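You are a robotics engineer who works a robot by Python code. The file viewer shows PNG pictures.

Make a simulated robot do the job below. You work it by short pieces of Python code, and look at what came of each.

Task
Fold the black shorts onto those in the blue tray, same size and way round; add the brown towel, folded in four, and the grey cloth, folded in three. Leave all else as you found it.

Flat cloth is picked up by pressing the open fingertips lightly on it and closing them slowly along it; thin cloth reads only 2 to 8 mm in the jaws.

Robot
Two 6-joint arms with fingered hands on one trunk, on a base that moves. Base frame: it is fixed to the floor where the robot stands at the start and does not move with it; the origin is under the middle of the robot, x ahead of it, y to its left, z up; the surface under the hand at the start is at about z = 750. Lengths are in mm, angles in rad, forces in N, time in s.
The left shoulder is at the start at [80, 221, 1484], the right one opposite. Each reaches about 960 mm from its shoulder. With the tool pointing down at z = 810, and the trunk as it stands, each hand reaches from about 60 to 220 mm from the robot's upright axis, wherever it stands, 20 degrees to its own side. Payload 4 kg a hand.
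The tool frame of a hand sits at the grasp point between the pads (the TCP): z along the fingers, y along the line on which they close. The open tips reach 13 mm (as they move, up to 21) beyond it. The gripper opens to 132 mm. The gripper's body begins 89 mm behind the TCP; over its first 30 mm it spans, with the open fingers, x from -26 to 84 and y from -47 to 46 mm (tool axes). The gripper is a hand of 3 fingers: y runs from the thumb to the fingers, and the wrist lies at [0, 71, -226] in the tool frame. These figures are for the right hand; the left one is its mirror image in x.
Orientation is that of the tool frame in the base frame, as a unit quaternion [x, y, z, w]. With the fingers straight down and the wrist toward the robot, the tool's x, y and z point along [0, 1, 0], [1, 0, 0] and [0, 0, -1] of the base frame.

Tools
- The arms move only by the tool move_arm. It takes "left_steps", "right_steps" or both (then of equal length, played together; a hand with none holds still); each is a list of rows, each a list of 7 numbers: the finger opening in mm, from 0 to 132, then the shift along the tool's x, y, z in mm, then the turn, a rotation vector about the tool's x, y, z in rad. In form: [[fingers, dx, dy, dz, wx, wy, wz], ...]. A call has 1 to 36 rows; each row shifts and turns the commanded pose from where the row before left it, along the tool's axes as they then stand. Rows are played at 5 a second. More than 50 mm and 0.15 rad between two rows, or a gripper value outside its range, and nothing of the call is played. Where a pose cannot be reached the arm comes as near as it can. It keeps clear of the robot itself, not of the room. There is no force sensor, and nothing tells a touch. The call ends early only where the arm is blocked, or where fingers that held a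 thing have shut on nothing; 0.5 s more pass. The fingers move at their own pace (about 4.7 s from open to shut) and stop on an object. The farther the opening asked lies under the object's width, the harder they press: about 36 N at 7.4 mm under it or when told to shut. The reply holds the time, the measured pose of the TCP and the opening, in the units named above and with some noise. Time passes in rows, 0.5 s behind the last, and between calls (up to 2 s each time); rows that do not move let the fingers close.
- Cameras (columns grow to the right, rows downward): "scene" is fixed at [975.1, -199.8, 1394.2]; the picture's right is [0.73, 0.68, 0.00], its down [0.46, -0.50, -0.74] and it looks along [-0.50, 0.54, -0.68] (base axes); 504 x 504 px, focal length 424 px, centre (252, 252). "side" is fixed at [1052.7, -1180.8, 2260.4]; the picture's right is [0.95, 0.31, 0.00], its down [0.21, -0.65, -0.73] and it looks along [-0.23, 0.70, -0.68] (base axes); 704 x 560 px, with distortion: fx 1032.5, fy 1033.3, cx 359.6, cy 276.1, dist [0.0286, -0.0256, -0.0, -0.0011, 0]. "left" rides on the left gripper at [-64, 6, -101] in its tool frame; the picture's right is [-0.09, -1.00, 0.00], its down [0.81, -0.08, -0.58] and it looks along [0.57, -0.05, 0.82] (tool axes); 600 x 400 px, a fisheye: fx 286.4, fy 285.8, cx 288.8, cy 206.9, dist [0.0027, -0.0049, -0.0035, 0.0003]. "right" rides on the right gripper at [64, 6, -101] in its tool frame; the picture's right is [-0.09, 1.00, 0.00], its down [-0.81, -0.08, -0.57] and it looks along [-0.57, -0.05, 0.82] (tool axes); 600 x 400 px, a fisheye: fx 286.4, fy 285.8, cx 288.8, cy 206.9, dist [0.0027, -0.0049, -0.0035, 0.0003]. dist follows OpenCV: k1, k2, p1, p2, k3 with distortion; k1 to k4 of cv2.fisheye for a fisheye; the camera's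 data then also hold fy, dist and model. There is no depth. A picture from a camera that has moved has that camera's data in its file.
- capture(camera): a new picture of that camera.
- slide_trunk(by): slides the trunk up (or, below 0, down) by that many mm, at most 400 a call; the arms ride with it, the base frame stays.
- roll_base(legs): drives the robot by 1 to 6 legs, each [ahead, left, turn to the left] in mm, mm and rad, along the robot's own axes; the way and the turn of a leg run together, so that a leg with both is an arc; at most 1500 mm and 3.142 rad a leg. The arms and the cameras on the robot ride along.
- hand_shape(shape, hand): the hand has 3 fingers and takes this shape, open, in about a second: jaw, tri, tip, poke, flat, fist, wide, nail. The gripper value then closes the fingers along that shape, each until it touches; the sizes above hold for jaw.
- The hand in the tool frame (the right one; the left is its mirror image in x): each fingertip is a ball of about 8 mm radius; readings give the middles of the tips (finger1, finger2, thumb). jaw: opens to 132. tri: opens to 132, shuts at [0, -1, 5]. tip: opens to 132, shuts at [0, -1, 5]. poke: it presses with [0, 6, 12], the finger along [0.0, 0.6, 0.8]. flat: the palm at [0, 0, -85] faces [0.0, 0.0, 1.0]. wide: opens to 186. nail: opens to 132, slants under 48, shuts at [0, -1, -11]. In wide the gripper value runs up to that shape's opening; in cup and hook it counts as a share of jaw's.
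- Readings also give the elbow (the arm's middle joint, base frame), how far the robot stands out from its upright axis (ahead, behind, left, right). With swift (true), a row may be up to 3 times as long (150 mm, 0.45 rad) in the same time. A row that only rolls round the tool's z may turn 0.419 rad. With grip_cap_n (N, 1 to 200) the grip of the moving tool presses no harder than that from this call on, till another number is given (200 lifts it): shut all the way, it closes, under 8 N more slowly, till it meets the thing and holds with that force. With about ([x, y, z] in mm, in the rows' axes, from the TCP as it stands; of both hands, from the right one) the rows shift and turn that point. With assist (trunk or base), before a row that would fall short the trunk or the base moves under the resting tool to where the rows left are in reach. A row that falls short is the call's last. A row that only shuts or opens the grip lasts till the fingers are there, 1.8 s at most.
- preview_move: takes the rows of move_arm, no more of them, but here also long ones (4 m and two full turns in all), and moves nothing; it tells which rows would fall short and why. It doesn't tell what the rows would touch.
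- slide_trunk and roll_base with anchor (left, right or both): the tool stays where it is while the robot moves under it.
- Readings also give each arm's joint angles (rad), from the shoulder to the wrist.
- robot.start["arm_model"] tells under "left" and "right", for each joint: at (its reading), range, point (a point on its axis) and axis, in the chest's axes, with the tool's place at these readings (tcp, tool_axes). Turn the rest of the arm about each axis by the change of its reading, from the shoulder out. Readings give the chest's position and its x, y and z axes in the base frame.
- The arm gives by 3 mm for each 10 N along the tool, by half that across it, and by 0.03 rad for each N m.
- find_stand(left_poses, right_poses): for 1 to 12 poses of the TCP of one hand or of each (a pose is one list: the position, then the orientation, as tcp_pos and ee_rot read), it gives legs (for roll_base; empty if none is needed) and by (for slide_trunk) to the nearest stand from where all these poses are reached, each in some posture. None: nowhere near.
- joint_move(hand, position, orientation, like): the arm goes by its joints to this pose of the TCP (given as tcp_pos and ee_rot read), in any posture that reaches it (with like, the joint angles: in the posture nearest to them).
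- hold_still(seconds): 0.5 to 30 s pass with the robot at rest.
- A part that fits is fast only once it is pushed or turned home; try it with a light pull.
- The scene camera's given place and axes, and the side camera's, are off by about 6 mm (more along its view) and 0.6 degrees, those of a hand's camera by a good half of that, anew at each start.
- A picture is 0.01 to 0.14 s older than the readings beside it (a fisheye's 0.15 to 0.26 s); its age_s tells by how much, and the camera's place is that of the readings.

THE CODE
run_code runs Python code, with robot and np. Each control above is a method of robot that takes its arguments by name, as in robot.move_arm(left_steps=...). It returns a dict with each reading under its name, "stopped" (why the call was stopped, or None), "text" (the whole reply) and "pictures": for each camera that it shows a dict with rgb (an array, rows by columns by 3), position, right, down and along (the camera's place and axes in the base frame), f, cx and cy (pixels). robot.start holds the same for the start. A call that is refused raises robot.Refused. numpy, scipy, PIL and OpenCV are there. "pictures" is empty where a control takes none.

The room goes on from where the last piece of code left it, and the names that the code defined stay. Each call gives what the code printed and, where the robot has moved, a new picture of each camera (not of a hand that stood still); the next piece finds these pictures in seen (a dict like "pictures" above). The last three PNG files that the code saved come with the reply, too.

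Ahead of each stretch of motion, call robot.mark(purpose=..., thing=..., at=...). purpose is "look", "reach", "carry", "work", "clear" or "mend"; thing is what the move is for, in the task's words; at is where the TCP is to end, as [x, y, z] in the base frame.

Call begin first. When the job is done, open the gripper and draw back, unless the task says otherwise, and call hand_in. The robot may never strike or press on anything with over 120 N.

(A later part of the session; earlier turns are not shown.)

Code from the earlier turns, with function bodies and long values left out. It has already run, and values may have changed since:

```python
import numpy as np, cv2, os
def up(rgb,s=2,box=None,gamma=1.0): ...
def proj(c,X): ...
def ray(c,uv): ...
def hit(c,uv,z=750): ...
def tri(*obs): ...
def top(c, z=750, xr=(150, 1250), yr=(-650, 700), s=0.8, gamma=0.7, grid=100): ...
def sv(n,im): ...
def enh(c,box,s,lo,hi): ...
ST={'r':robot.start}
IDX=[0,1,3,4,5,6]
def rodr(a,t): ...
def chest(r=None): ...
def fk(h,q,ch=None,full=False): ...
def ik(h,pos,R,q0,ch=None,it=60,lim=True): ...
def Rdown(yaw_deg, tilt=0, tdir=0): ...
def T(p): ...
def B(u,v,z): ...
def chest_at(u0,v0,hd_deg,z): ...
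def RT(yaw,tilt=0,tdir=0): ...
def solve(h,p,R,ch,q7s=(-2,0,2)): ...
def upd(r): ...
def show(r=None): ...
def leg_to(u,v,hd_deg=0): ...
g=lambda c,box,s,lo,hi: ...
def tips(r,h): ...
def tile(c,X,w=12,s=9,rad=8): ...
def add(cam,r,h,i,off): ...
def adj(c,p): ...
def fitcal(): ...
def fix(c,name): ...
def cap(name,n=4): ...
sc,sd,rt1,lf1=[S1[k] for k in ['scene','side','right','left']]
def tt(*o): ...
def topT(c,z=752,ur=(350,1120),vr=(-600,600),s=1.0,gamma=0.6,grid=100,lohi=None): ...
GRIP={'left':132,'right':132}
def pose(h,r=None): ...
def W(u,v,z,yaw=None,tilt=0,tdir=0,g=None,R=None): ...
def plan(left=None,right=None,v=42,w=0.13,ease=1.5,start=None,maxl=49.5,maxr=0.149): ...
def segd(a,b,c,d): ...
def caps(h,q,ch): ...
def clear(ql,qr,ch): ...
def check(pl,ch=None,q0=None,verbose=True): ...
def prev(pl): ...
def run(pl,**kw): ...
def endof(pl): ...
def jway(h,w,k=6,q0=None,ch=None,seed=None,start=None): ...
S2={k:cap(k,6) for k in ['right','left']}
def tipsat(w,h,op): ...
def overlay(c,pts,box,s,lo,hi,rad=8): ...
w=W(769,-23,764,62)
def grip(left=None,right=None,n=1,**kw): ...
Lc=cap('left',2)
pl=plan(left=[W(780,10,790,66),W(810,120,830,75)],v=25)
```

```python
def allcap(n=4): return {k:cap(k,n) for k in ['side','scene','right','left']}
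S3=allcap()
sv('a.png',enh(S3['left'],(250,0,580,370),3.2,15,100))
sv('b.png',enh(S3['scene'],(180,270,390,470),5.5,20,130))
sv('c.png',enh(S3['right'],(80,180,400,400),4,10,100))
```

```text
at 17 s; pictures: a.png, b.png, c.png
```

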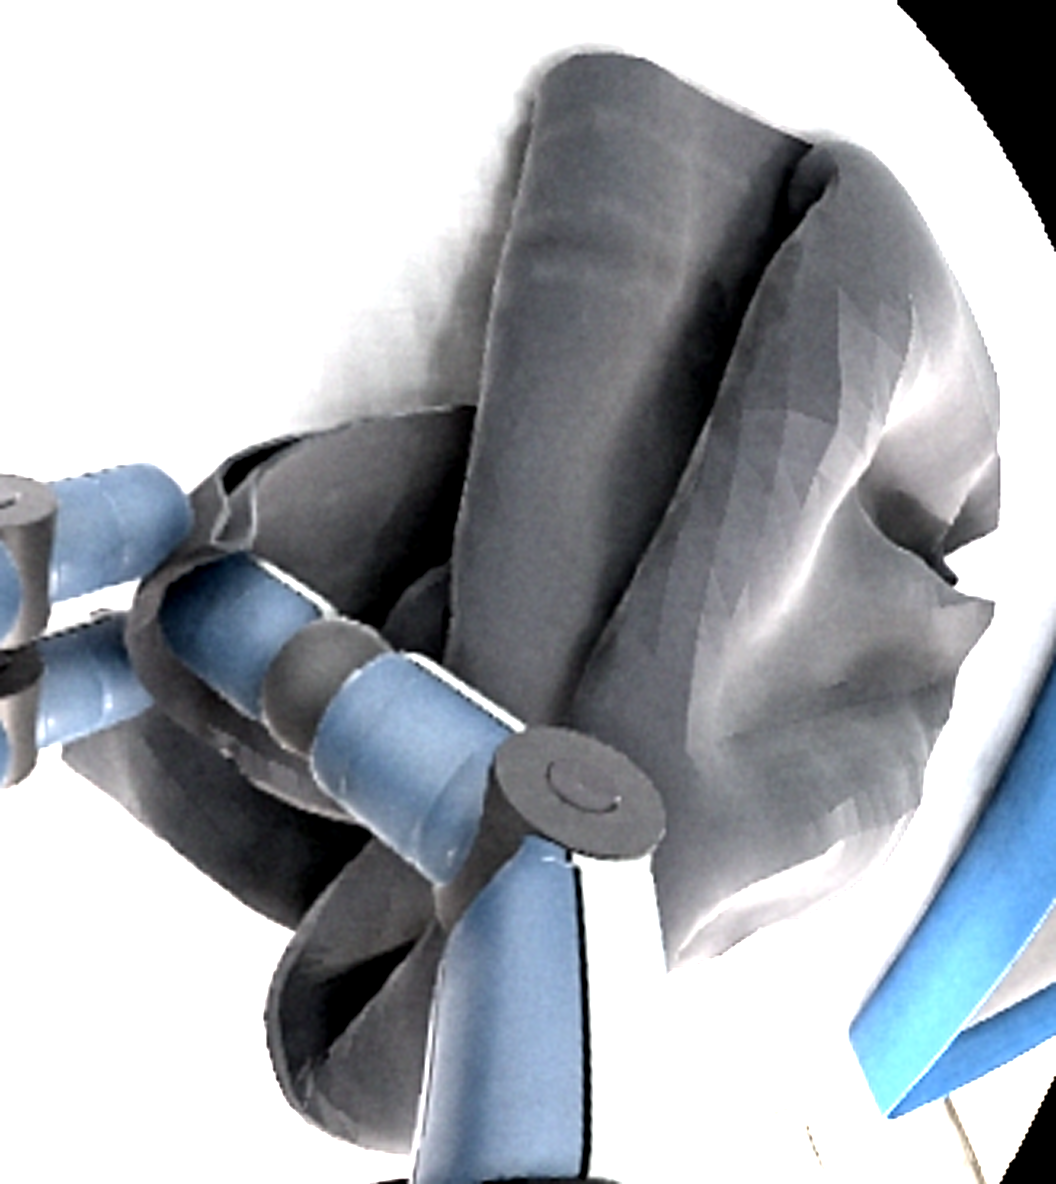

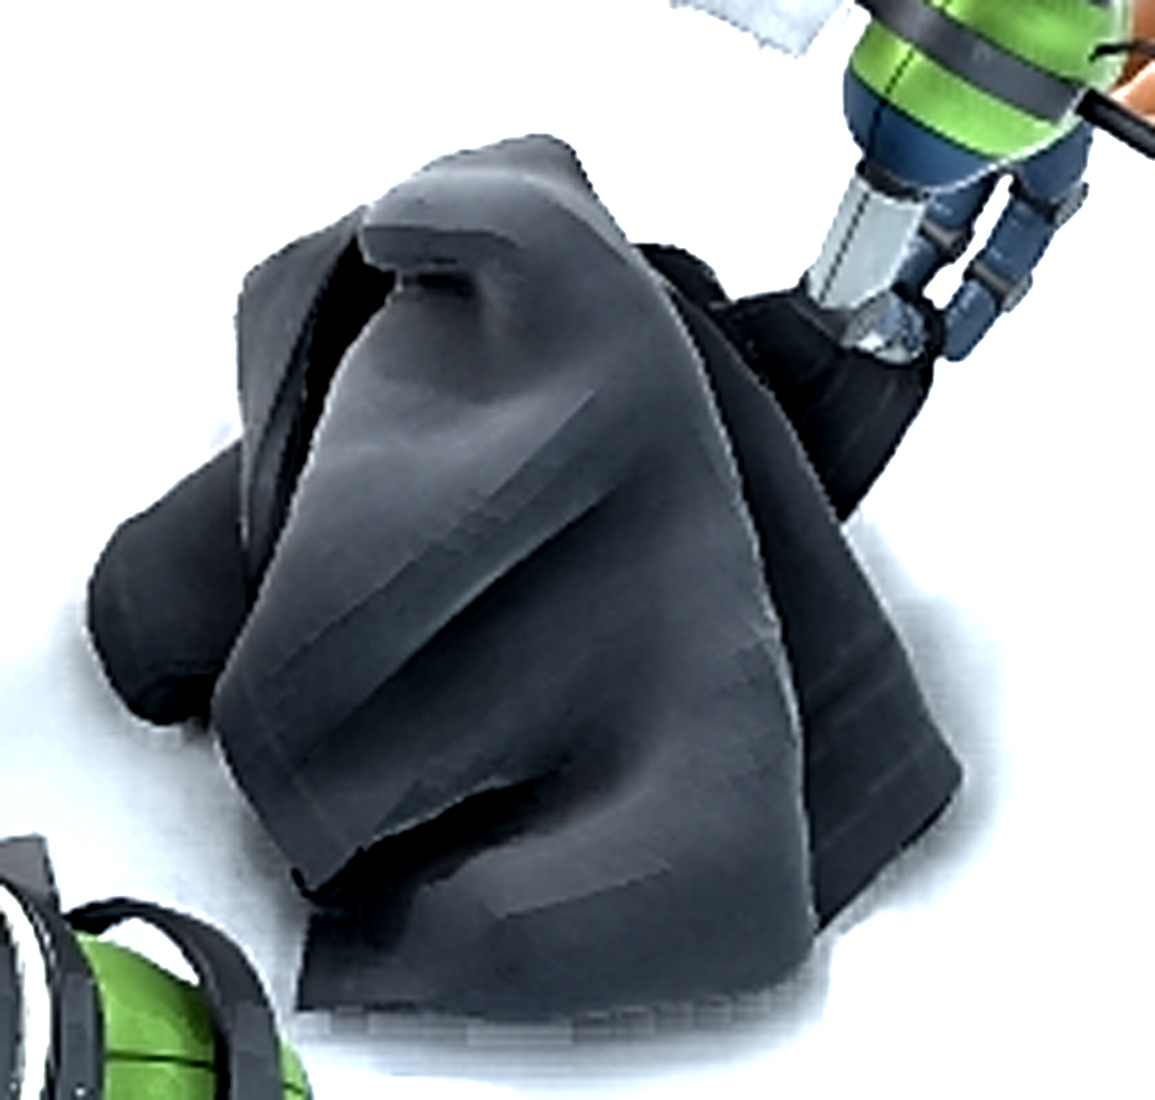

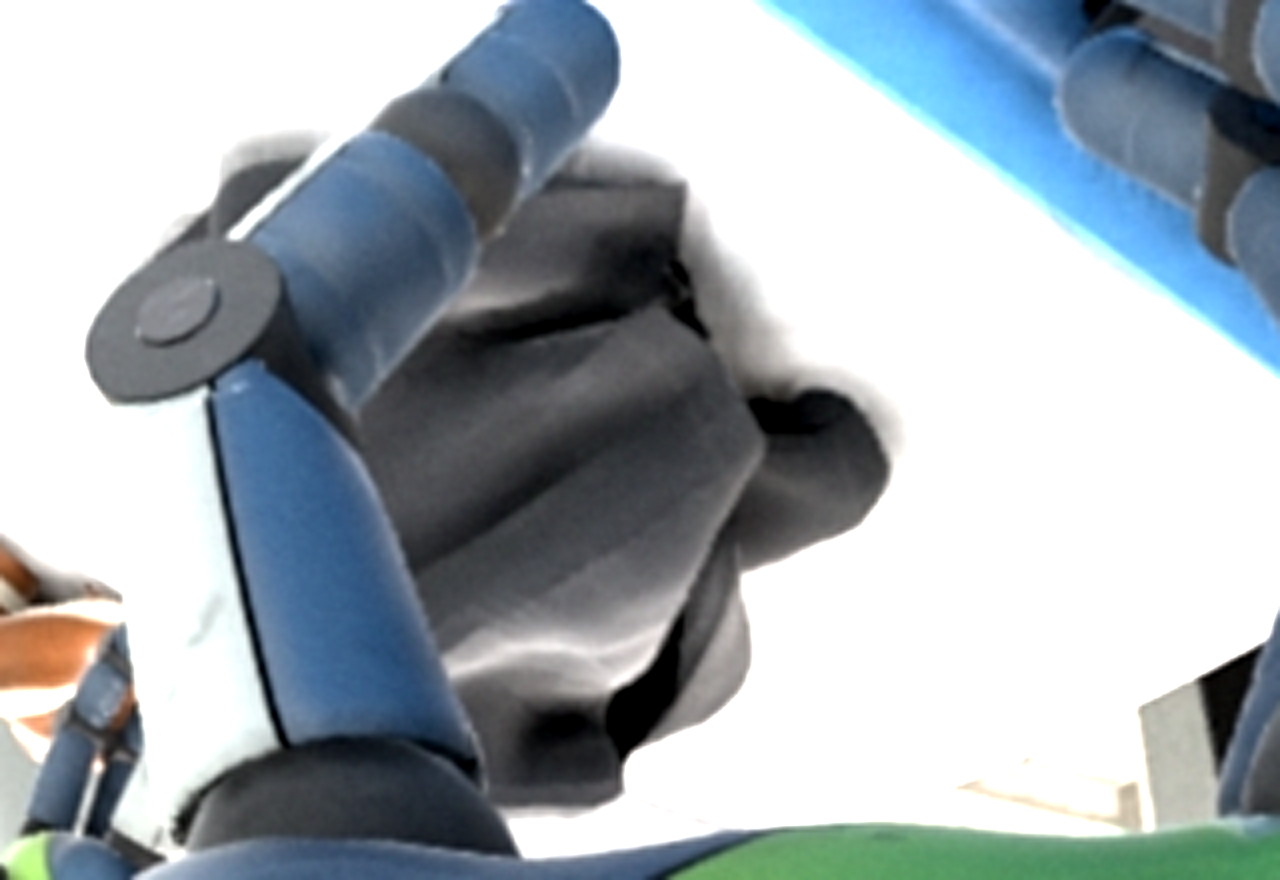

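```python
for tl,td in [(70,0),(80,-20),(80,-45),(70,-45),(90,-30)]:
    pl=plan(left=[W(800,110,1000,80,tl*0.35,td),W(785,90,1220,85,tl*0.7,td),W(770,70,1440,90,tl,td)],v=40); print(tl,td); check(pl)
```

```text
70 0
left rows 17 bad [(10, 10, np.float64(0.04)), (11, 18, np.float64(0.08)), (12, 27, np.float64(0.12)), (13, 35, np.float64(0.16)), (14, 41, np.float64(0.19)), (15, 46, np.float64(0.21))] 
   qmin [-0.42  0.27  1.52  0.37 -2.01  1.67] qmax [-0.11  1.09  2.51  0.73 -1.89  2.01] maxstep 0.17 elbow z 979
arm-arm clearance 258 at 17
80 -20
left rows 17 bad [] 
   qmin [-0.14  0.23  1.52  0.73 -1.89  1.67] qmax [-0.07  0.87  2.57  0.93 -1.67  2.16] maxstep 0.17 elbow z 973
arm-arm clearance 288 at 2
80 -45
left rows 17 bad [] 
   qmin [-0.11  0.26  1.52  0.73 -1.9   1.67] qmax [ 0.1   0.77  2.41  1.4  -1.26  2.36] maxstep 0.14 elbow z 977
arm-arm clearance 289 at 0
70 -45
left rows 17 bad [] 
   qmin [-0.11  0.29  1.52  0.73 -1.91  1.67] qmax [ 0.08  0.9   2.37  1.36 -1.43  2.52] maxstep 0.14 elbow z 981
arm-arm clearance 289 at 0
90 -30
left rows 17 bad [] 
   qmin [-0.11  0.2   1.52  0.73 -1.89  1.67] qmax [ 0.02  0.68  2.55  1.17 -1.28  2.06] maxstep 0.17 elbow z 970
arm-arm clearance 289 at 1
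at 17 s; pictures: none, as the robot has not moved
```

```python
tl,td=78,-45
pl=plan(left=[W(805,100,1000,80,tl*0.35,td),W(800,70,1220,85,tl*0.7,td),W(795,40,1440,90,tl,td)],v=36); check(pl); prev(pl)
robot.mark(purpose='work',thing='black shorts (lift to hang free)',at=B(795,40,1440).tolist())
run(pl)
```

```text
left rows 19 bad [] 
   qmin [-0.11  0.28  1.52  0.73 -1.9   1.67] qmax [ 0.03  0.8   2.34  1.33 -1.28  2.33] maxstep 0.13 elbow z 980
arm-arm clearance 277 at 7
every row is in reach
left fingertips at the last pose, as now bent (base frame): [[792.0, 148.0, 1447.0], [778.0, 137.0, 1430.0], [779.0, 135.0, 1448.0]]
t 21.6 stopped None base [242.0, 61.0, 0.128] chest z 1329.0
  left uvz [ 793.6   38.8 1440.1] grip 2.5 y [ 0.4   0.61 -0.69] z [ 0.69 -0.69 -0.21] q [-0.03  0.81  0.    2.34  1.25 -1.29  2.34]
  right uvz [ 807.6 -251.5  886.1] grip 49.8 y [-0.7  -0.71 -0.  ] z [ 0.  0. -1.] q [ 0.25  0.24  0.    1.86  0.59 -1.67  2.29]
  err left [-1.4 -1.2  0.1] 0.005 tips [[-12.1, 0.9, 4.8], [12.1, 1.2, 3.4], [-0.1, -13.3, 1.8]]
at 22 s; pictures: scene, left, side
```

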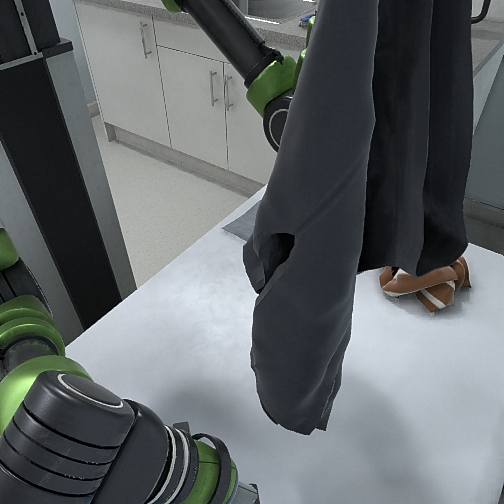

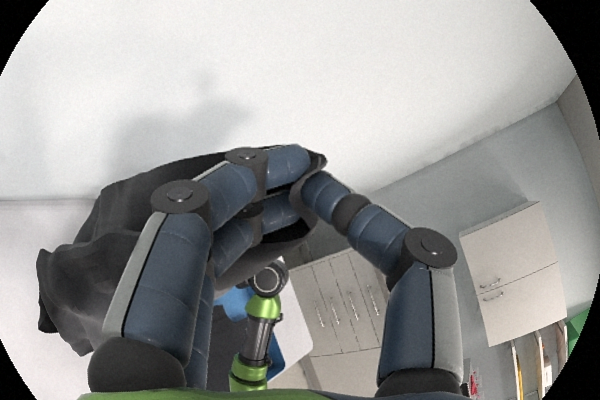

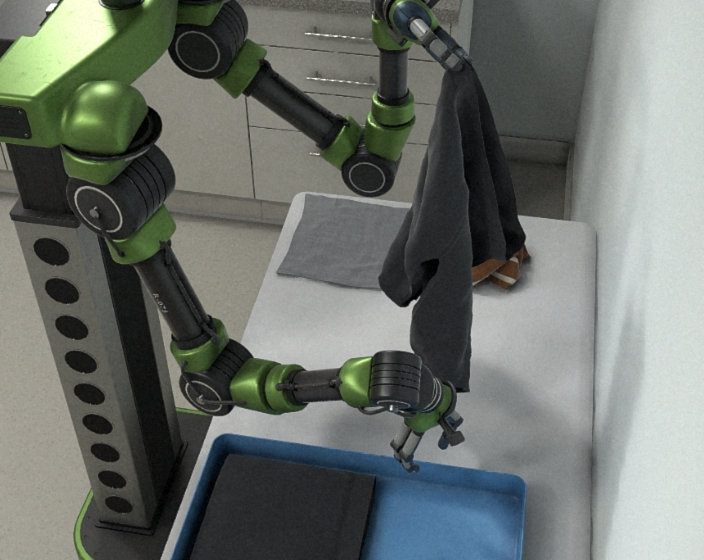

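```python
S4=allcap(6)
sv('a.png',enh(S4['side'],(360,40,550,400),3.5,10,85))
sv('b.png',enh(S4['scene'],(220,0,500,450),2.7,15,100))
sv('c.png',np.vstack([enh(S4['left'],(20,120,360,380),3,15,110),enh(S4['right'],(0,250,340,400),3,10,110)]))
```

```text
at 26 s; pictures: a.png, b.png, c.png
```

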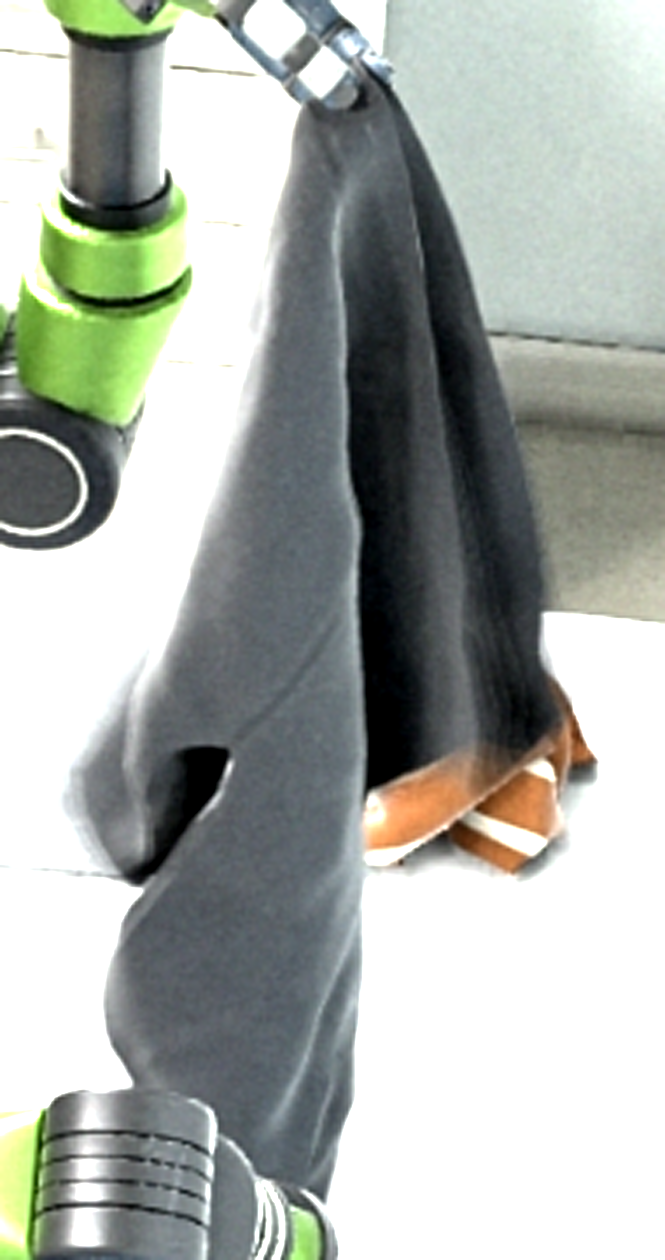

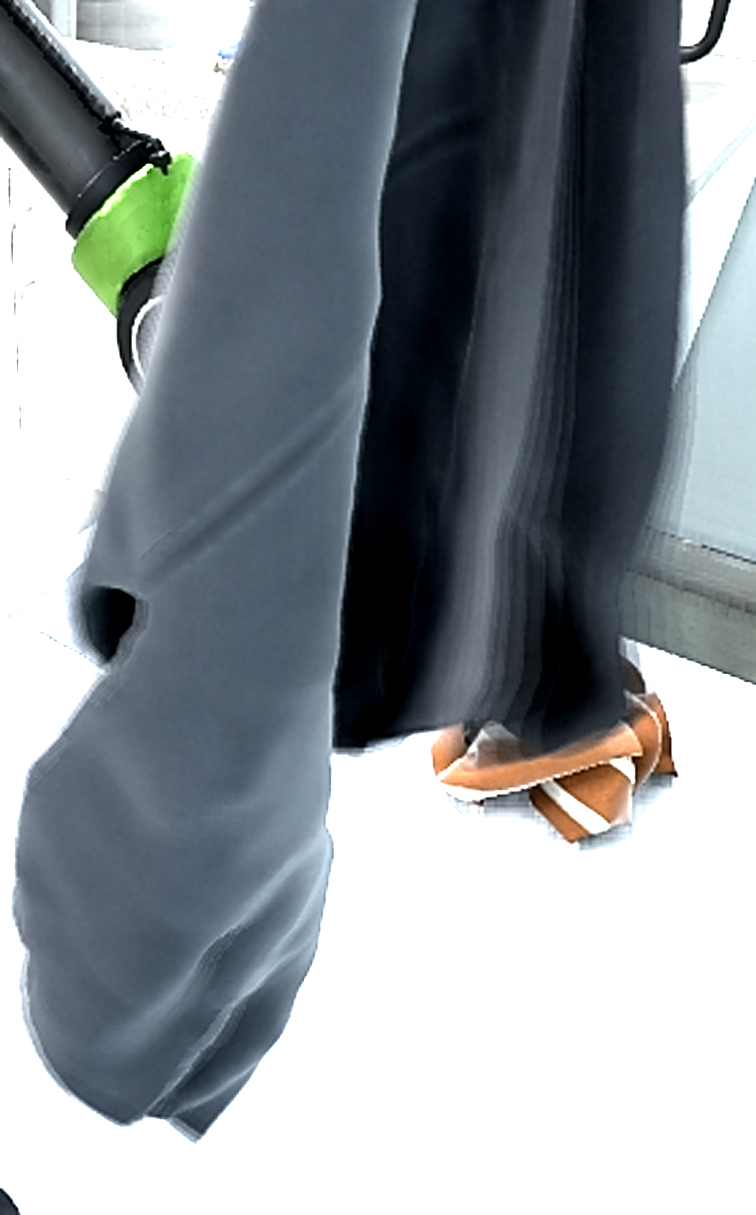

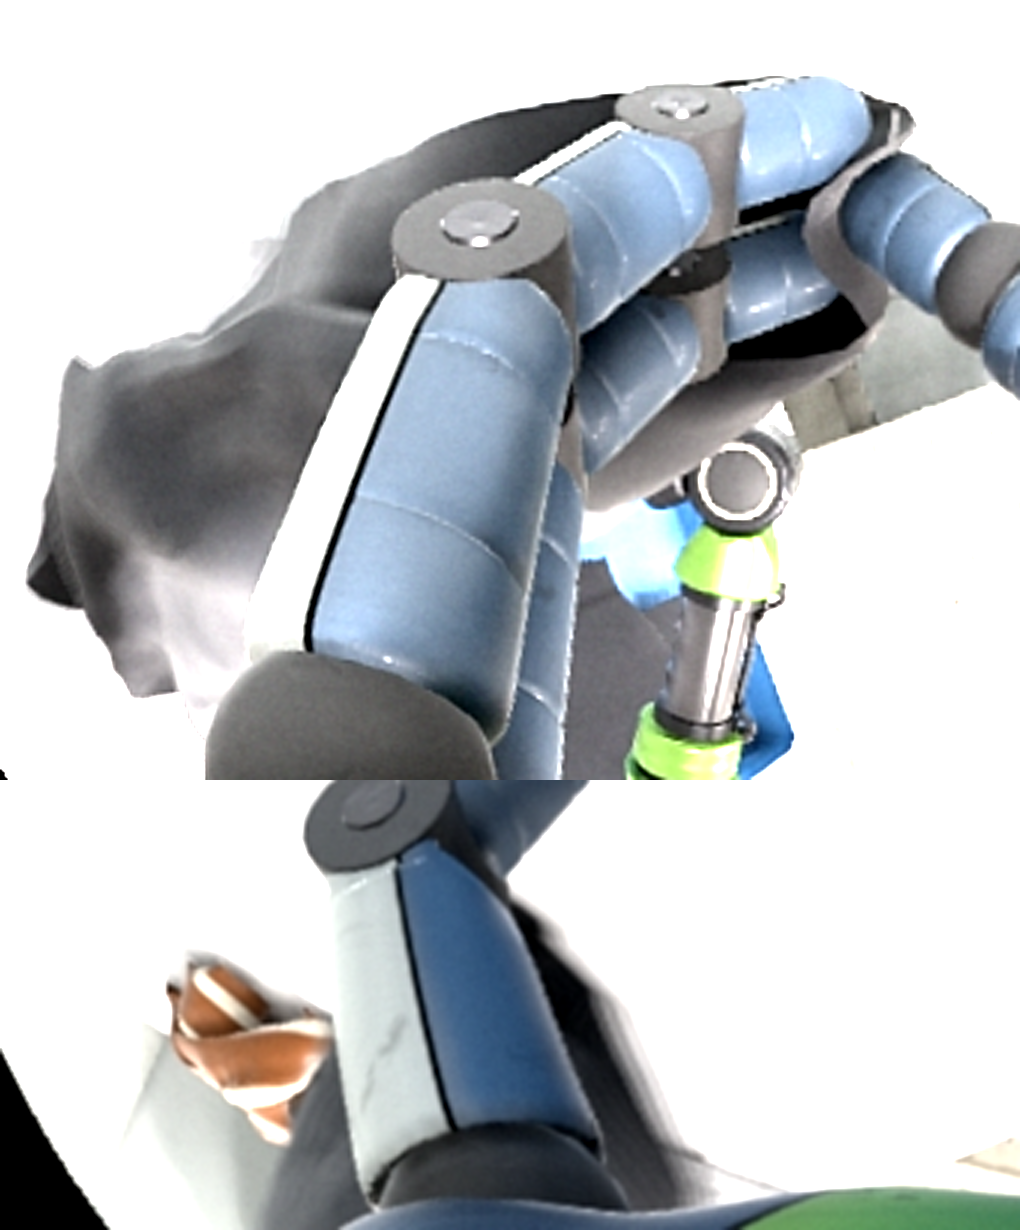

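```python
a=cap('scene',1); b=cap('scene',1); print(np.abs(a['rgbf']-b['rgbf']).mean(),a['r'].get('clock'),b['r'].get('clock'))
S4=allcap(6)
sv('a.png',g(S4['side'],(420,50,550,290),5,10,65))
sv('b.png',g(S4['scene'],(330,0,500,300),4,12,75))
sv('c.png',enh(S4['left'],(20,120,200,380),4.5,15,110))
```

```text
1.545246493659192 None None
at 30 s; pictures: a.png, b.png, c.png
```

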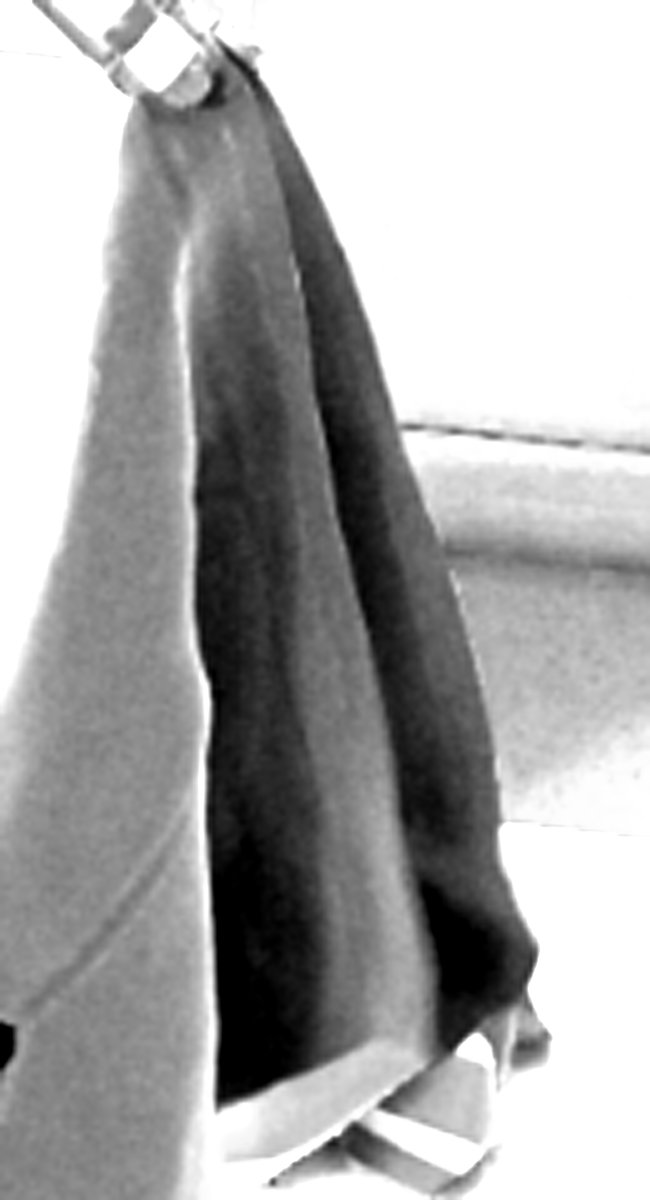

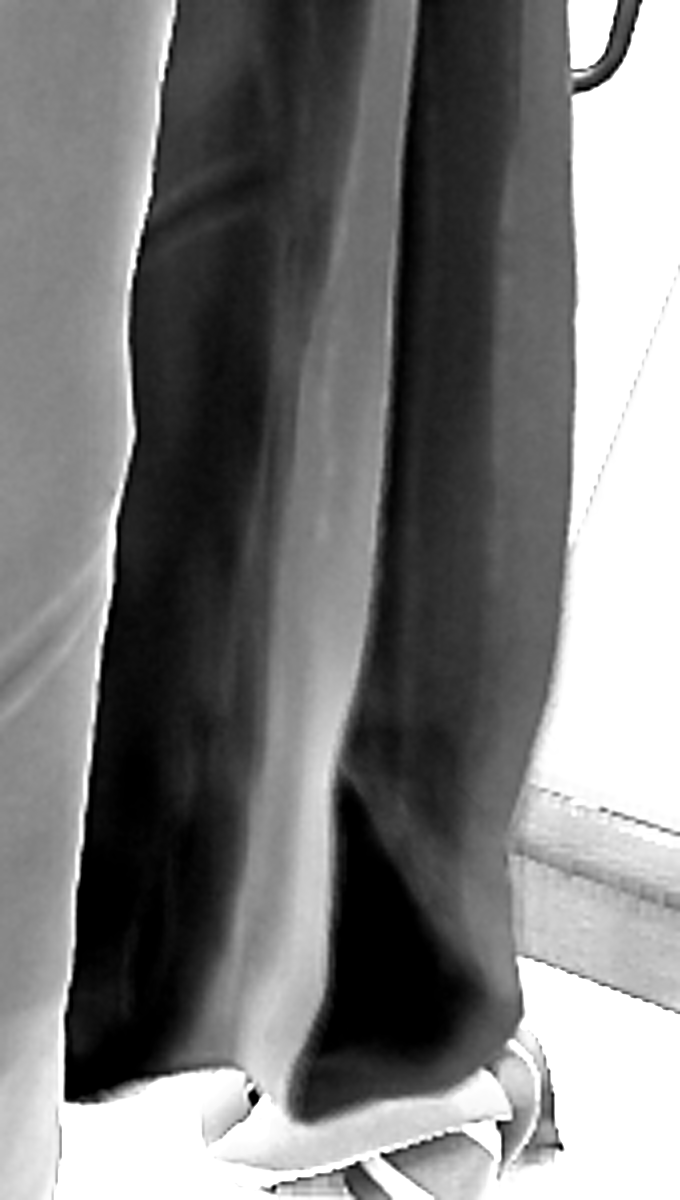

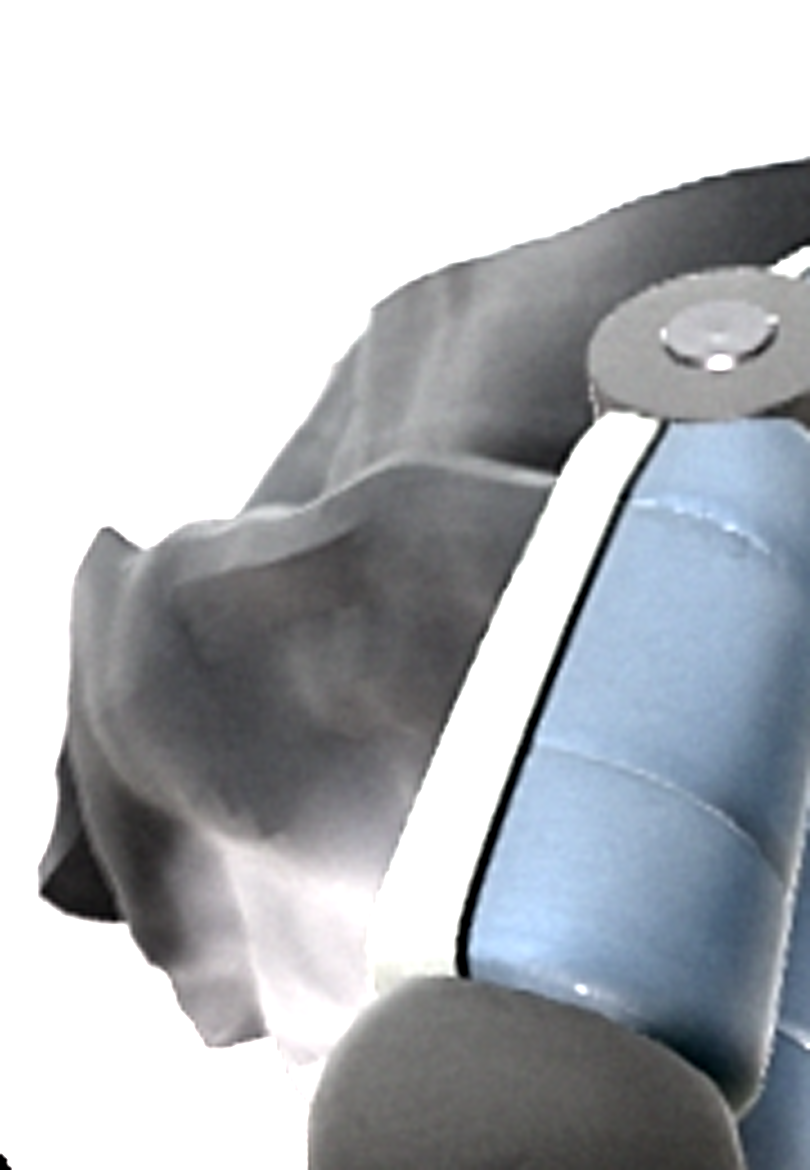

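```python
fr=[cap('scene',1) for i in range(8)]
sv('a.png',np.hstack([g(f,(370,170,480,300),3,12,75) for f in fr[::2]]))
S4=allcap(3)
sv('b.png',np.hstack([g(S4['scene'],(340,140,480,300),5,12,75),g(S4['side'],(460,200,548,280),10,10,65)[:800,:800]]))
```

```text
at 31 s; pictures: a.png, b.png
```

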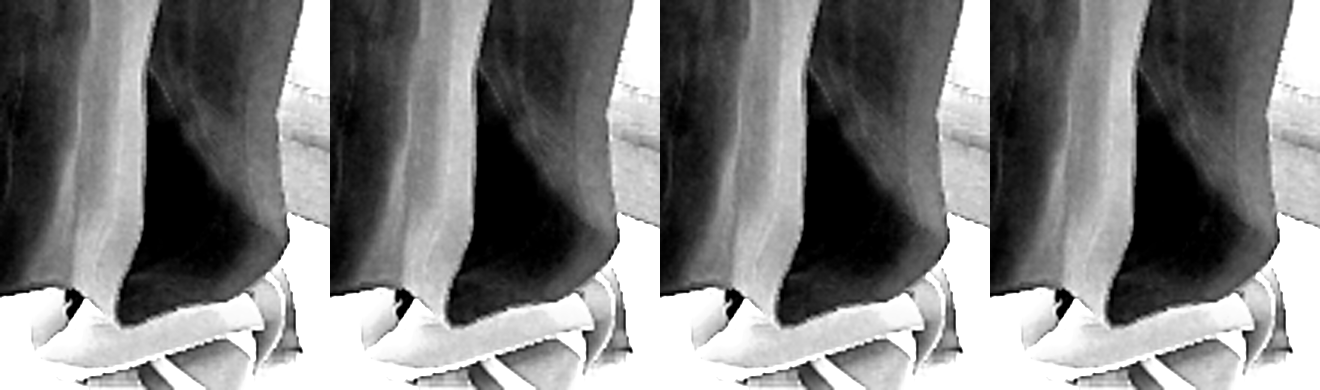

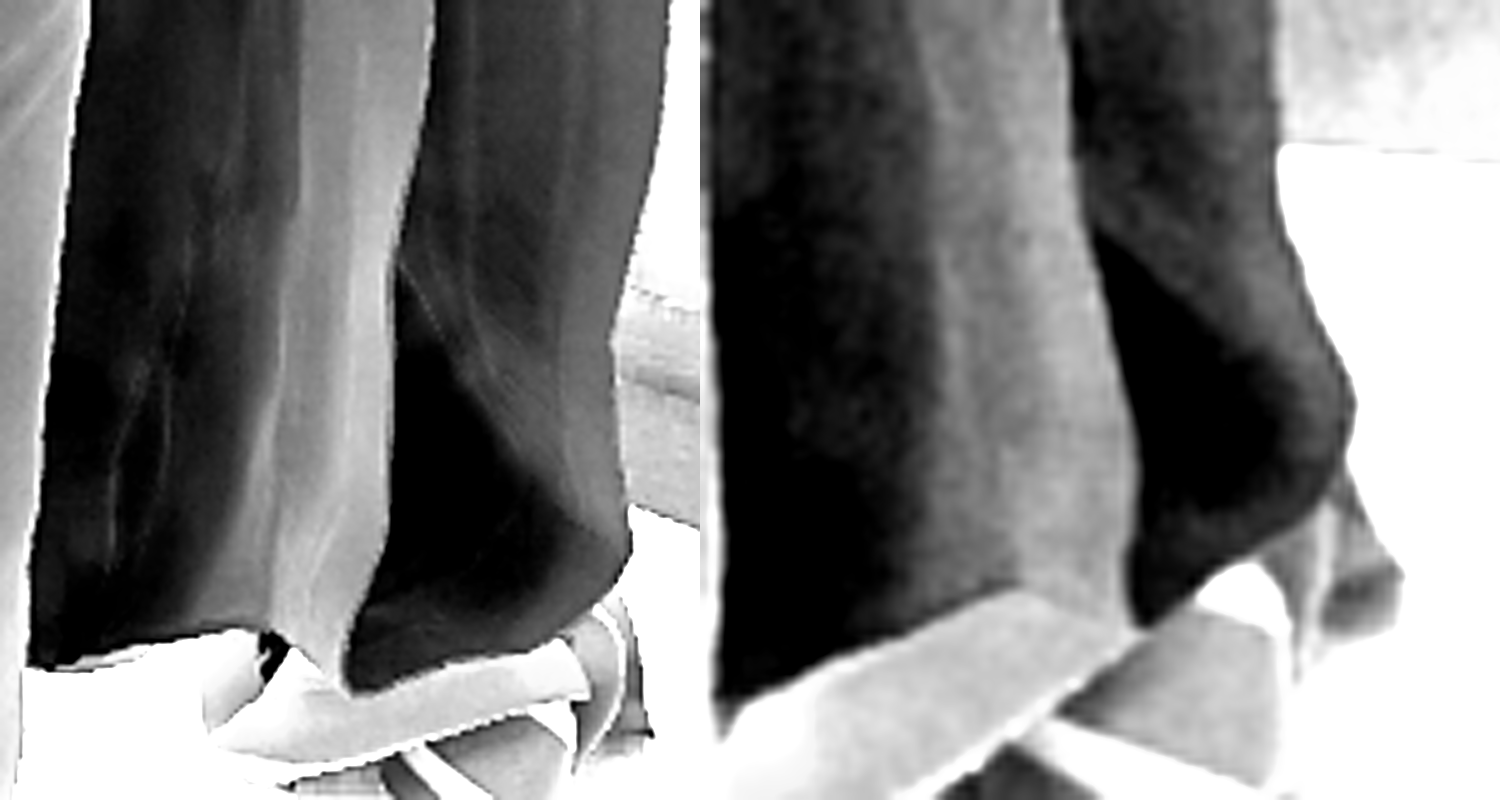

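```python
s4,d4,l4=S4['scene'],S4['side'],S4['left']
pa=tri((s4,(409.8,278)),(d4,(503.5,262.5))); pb=tri((s4,(465.6,249.5)),(d4,(525,240.5)))
pL=pose('left')[0]
for p in (pa,pb): print(T(p[0]),p[1],np.linalg.norm(p[0]-pL))
print('lowest',tt((s4,(294,421)),(d4,(469,391))))
def epi(cA,uv,cB,box,s,lo,hi,zs,im=None,col=(255,0,0)):
    im=enh(cB,box,s,lo,hi).copy() if im is None else im
    for z in zs:
        X=hit(cA,uv,z); q=(proj(cB,X)-box[:2]+.5)*s-.5
        cv2.circle(im,(int(q[0]),int(q[1])),3,col,-1); cv2.putText(im,str(z),(int(q[0])+4,int(q[1])),0,0.4,col,1)
    return im
box=(0,110,360,390)
im=epi(s4,(409.8,278),l4,box,3.5,15,120,range(980,1160,20)); im=epi(s4,(465.6,249.5),l4,box,3.5,15,120,range(980,1160,20),im,(0,160,0))
sv('a.png',im)
```

```text
[ 896.5  -17.4 1113.7] [0.6501583742532135, 0.6501583742532001] 346.88069074338296
[ 928.    14.5 1141. ] [1.1484560718018535, 1.1484560718016625] 328.8246178995928
lowest (array([ 851.8, -111.2,  903. ]), array([14.6, 14.6]))
at 31 s; pictures: a.png
```

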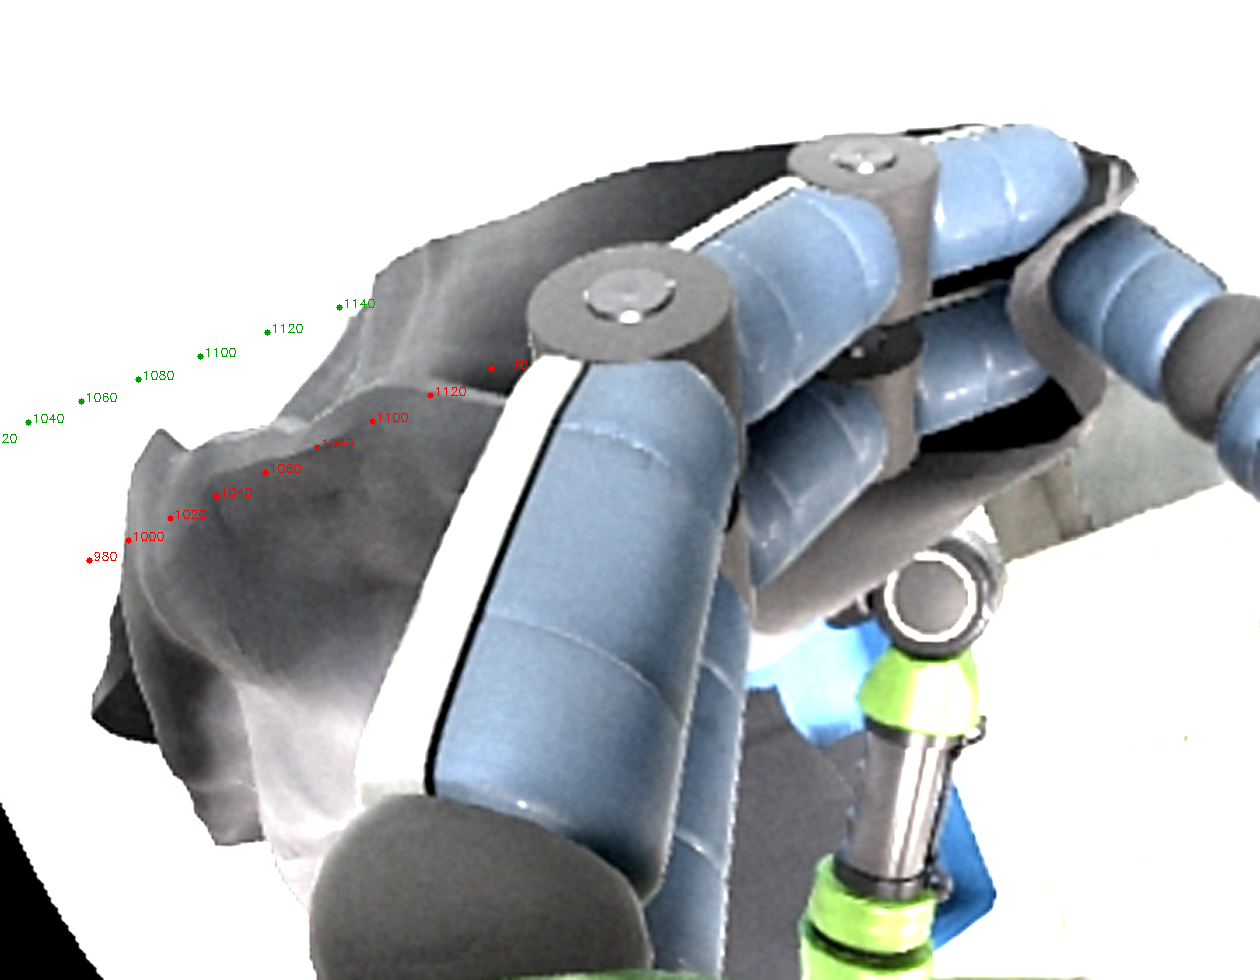

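```python
def nrm(a): a=np.array(a,float); return a/np.linalg.norm(a)
def Bv(a): return B(*a)
def RZY(z,y):
    z=nrm(Bv(z)); y=Bv(y); y=nrm(y-z*(y@z)); return np.c_[np.cross(y,z),y,z]
G=np.array([892,15,1134.])
for zz in [(-.6,.74,.21),(-.45,.85,.2),(-.3,.9,.3),(-.3,.95,0),(-.1,.95,.3)]:
  for du in [0,-100]:
    R=RZY(zz,(-.7,-.55,-.4)); out=[]
    for so in [0,90]:
        p=Bv(G+[du,0,0])-R[:,2]*so
        try:
            ws=jway('right',(p,R,100)); q,e,er=np.array(ST['r']['right_joint angles']),0,0
            for w in ws: q,e,er=ik('right',w[0],w[1],q)
            out.append(q[IDX].round(2))
        except AssertionError: out.append(None)
    print(zz,du,out)
```

```text
(-0.6, 0.74, 0.21) 0 [array([-0.01,  0.86,  0.66,  2.  , -1.57,  2.9 ]), None]
(-0.6, 0.74, 0.21) -100 [None, None]
(-0.45, 0.85, 0.2) 0 [array([ 0.01,  0.67,  1.02,  1.96, -1.34,  3.  ]), array([ 0.13,  0.92,  0.5 ,  1.98, -1.56,  2.8 ])]
(-0.45, 0.85, 0.2) -100 [None, None]
(-0.3, 0.9, 0.3) 0 [None, array([ 0.15,  0.65,  0.92,  2.03, -1.33,  2.97])]
(-0.3, 0.9, 0.3) -100 [None, None]
(-0.3, 0.95, 0) 0 [None, array([ 0.18,  0.69,  1.12,  1.81, -1.36,  2.97])]
(-0.3, 0.95, 0) -100 [None, None]
(-0.1, 0.95, 0.3) 0 [None, None]
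(-0.1, 0.95, 0.3) -100 [None, None]
at 31 s; pictures: none, as the robot has not moved
```

```python
def sol(h,p,R,q0,ch=None):
    q,e,er=ik(h,p,R,q0,ch,it=150); return q if e<1 and er<.01 else None
for zz in [(-.55,.8,.1),(-.45,.85,.2),(-.35,.9,0.1),(-.4,.9,-.1)]:
  for yy in [(-.62,-.55,-.55),(-.55,-.45,-.7)]:
    R=RZY(zz,yy); out=[]
    for so in [0,80]:
        q=sol('right',Bv(G)-R[:,2]*so,R,[0,.7,0,1,2,-1.4,2.7]); out.append(None if q is None else q[IDX].round(2))
    print(zz,yy,out)
```

```text
(-0.55, 0.8, 0.1) (-0.62, -0.55, -0.55) [array([ 0.  ,  0.81,  0.8 ,  2.01, -1.53,  2.77]), None]
(-0.55, 0.8, 0.1) (-0.55, -0.45, -0.7) [array([-0.  ,  0.85,  0.7 ,  2.12, -1.61,  2.56]), None]
(-0.45, 0.85, 0.2) (-0.62, -0.55, -0.55) [array([ 0.01,  0.69,  0.96,  2.07, -1.38,  2.82]), array([ 0.11,  0.92,  0.47,  2.08, -1.59,  2.65])]
(-0.45, 0.85, 0.2) (-0.55, -0.45, -0.7) [array([-0.  ,  0.72,  0.88,  2.2 , -1.45,  2.59]), None]
(-0.35, 0.9, 0.1) (-0.62, -0.55, -0.55) [array([ 0.03,  0.61,  1.15,  1.98, -1.28,  2.81]), array([ 0.14,  0.74,  0.9 ,  2.01, -1.43,  2.75])]
(-0.35, 0.9, 0.1) (-0.55, -0.45, -0.7) [array([ 0.02,  0.64,  1.08,  2.11, -1.35,  2.58]), array([ 0.13,  0.77,  0.81,  2.13, -1.52,  2.53])]
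(-0.4, 0.9, -0.1) (-0.62, -0.55, -0.55) [array([ 0.03,  0.68,  1.16,  1.83, -1.38,  2.8 ]), array([ 0.14,  0.82,  0.92,  1.87, -1.51,  2.74])]
(-0.4, 0.9, -0.1) (-0.55, -0.45, -0.7) [array([ 0.03,  0.7 ,  1.09,  1.95, -1.44,  2.6 ]), array([ 0.14,  0.85,  0.84,  1.97, -1.58,  2.55])]
at 31 s; pictures: none, as the robot has not moved
```

```python
RG=RZY((-.42,.89,.1),(-.62,-.55,-.55))
wr=jway('right',(Bv(G)-RG[:,2]*90,RG,100),seed=[0,.7,0,1,2,-1.4,2.7])
pl=plan(right=wr); q=check(pl); prev(pl)
qq=np.array(ST['r']['right_joint angles'])
for p,R in zip(pl['right']['P'],pl['right']['R']):
    qq,_,_=ik('right',p,R,qq); pts=fk('right',qq,None,True)[2]; print(T(p).round(),'wrist',T(pts[4]).round(),'elbow',T(pts[2]).round())
print(tt((s4,(320,430)),(S4['right'],(0,0)))[0] if 0 else '', [T(hit(s4,(325,429),z)) for z in (780,800,820)])
```

```text
right rows 15 bad [] 
   qmin [ 0.14  0.24  0.67  0.59 -1.67  2.3 ] qmax [ 0.24  0.86  1.85  2.01 -1.54  2.69] maxstep 0.11 elbow z 974
arm-arm clearance 302 at 15
every row is in reach
right fingertips at the last pose, as now bent (base frame): [[909.0, 53.0, 1098.0], [899.0, 45.0, 1118.0], [954.0, 75.0, 1144.0]]
[ 808. -252.  886.] wrist [ 758. -302. 1112.] elbow [ 452. -225.  974.]
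[ 813. -243.  886.] wrist [ 765. -303. 1110.] elbow [ 457. -226.  976.]
[ 827. -218.  887.] wrist [ 787. -305. 1104.] elbow [ 474. -229.  983.]
[ 839. -194.  890.] wrist [ 808. -306. 1095.] elbow [ 489. -232.  990.]
[ 849. -171.  897.] wrist [ 828. -307. 1090.] elbow [ 505. -234.  998.]
[ 858. -150.  909.] wrist [ 847. -308. 1085.] elbow [ 520. -236. 1007.]
[ 866. -130.  924.] wrist [ 865. -308. 1080.] elbow [ 534. -238. 1016.]
[ 873. -113.  942.] wrist [ 882. -307. 1076.] elbow [ 548. -239. 1026.]
[880. -98. 961.] wrist [ 898. -306. 1072.] elbow [ 562. -240. 1037.]
[887. -85. 984.] wrist [ 912. -304. 1070.] elbow [ 574. -241. 1048.]
[ 894.  -76. 1008.] wrist [ 926. -303. 1067.] elbow [ 587. -242. 1059.]
[ 902.  -68. 1034.] wrist [ 938. -300. 1066.] elbow [ 599. -242. 1071.]
[ 910.  -65. 1061.] wrist [ 949. -298. 1064.] elbow [ 610. -242. 1083.]
[ 918.  -65. 1088.] wrist [ 959. -296. 1063.] elbow [ 621. -242. 1096.]
[ 927.  -66. 1116.] wrist [ 968. -292. 1063.] elbow [ 631. -241. 1109.]
[ 930.  -66. 1125.] wrist [ 971. -291. 1064.] elbow [ 634. -240. 1114.]
 [array([857.3, -32.4, 780. ]), array([859.9, -41.8, 800. ]), array([862.5, -51.3, 820. ])]
at 31 s; pictures: scene, side
```

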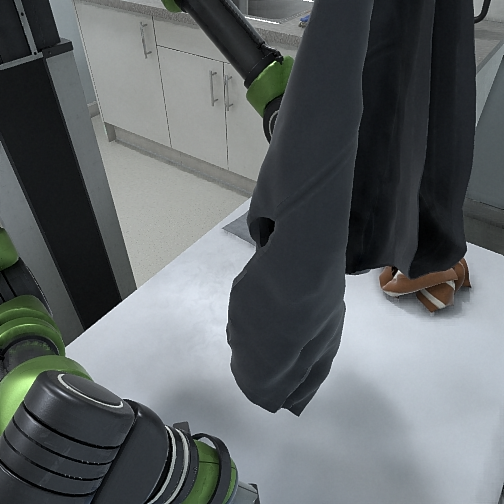

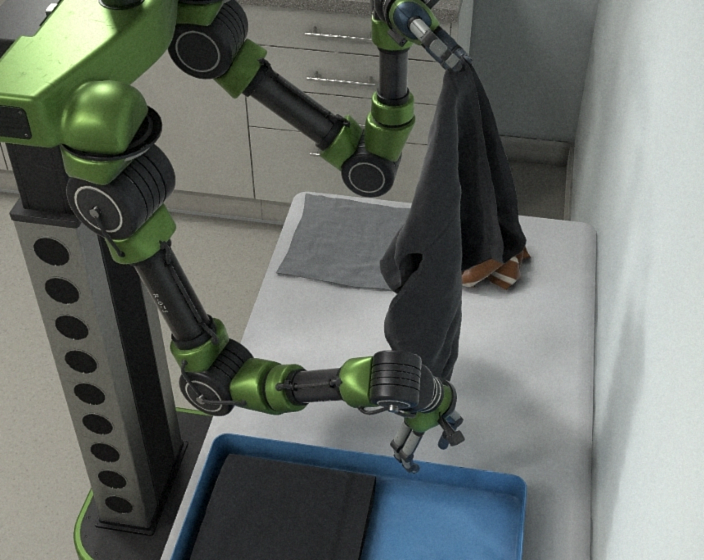

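```python
robot.mark(purpose='reach',thing='black shorts (other waist corner)',at=Bv(G).tolist())
run(pl)
S5=allcap(3)
sv('a.png',overlay(S5['right'],tipsat((Bv(G),RG,0),'right',100),(60,0,540,400),2.5,5,90))
```

```text
t 35.0 stopped None base [242.0, 61.0, 0.128] chest z 1329.0
  left uvz [ 793.7   39.  1439.8] grip 2.5 y [ 0.4   0.61 -0.69] z [ 0.69 -0.69 -0.21] q [-0.03  0.81  0.    2.35  1.25 -1.29  2.34]
  right uvz [ 930.8  -66.7 1124.4] grip 101.0 y [-0.78 -0.31 -0.55] z [-0.42  0.9   0.1 ] q [ 0.15  0.84  0.    0.72  2.01 -1.54  2.71]
  err right [ 0.6 -0.7 -0.5] 0.004 tips [[12.2, 57.0, 6.4], [-11.3, 57.5, 5.8], [-0.8, -59.3, 3.9]]
at 35 s; pictures: scene, right, side, a.png
```

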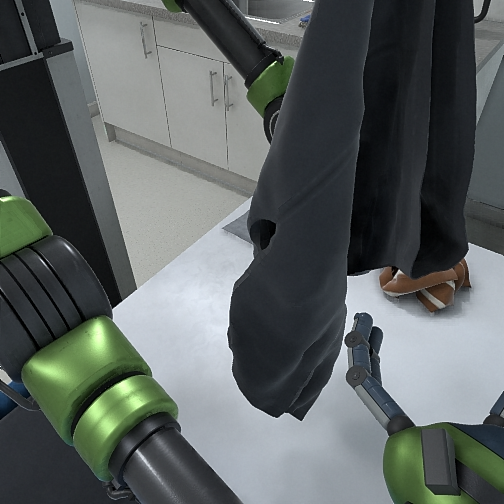

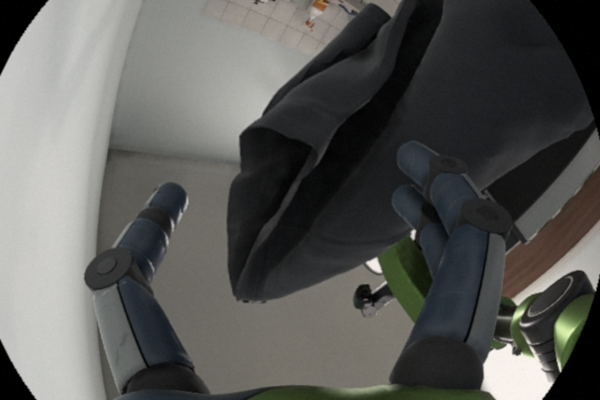

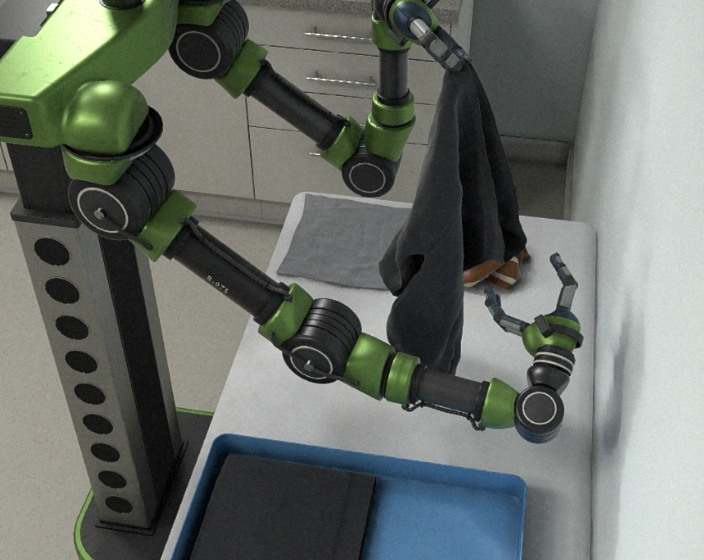

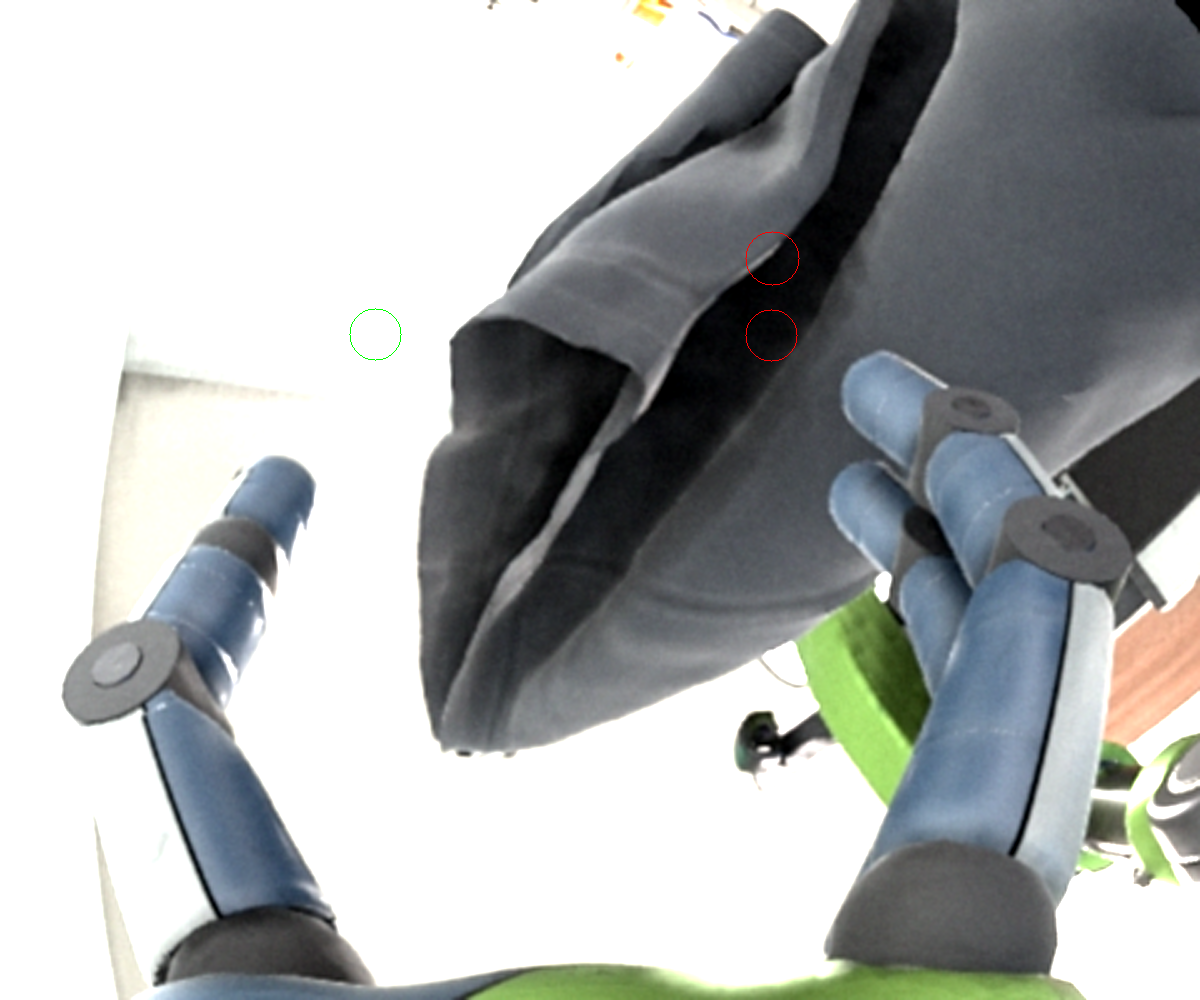

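```python
S5=allcap(8); r5,s5,d5=S5['right'],S5['scene'],S5['side']
print('A',tt((r5,(314,148.5)),(s5,(411,277.5)),(d5,(504,262.5))))
print('B',tt((r5,(240.5,137)),(s5,(467,249)),(d5,(525.5,240.5))))
sv('a.png',g(r5,(220,0,430,240),5,15,60))
sv('b.png',g(s5,(340,140,480,300),5,12,75))
```

```text
A (array([ 897.9,  -26.7, 1122.7]), array([0.1, 0.8, 0.7]))
B (array([ 927.9,    7.3, 1146.9]), array([2. , 2.4, 0.5]))
at 35 s; pictures: a.png, b.png
```

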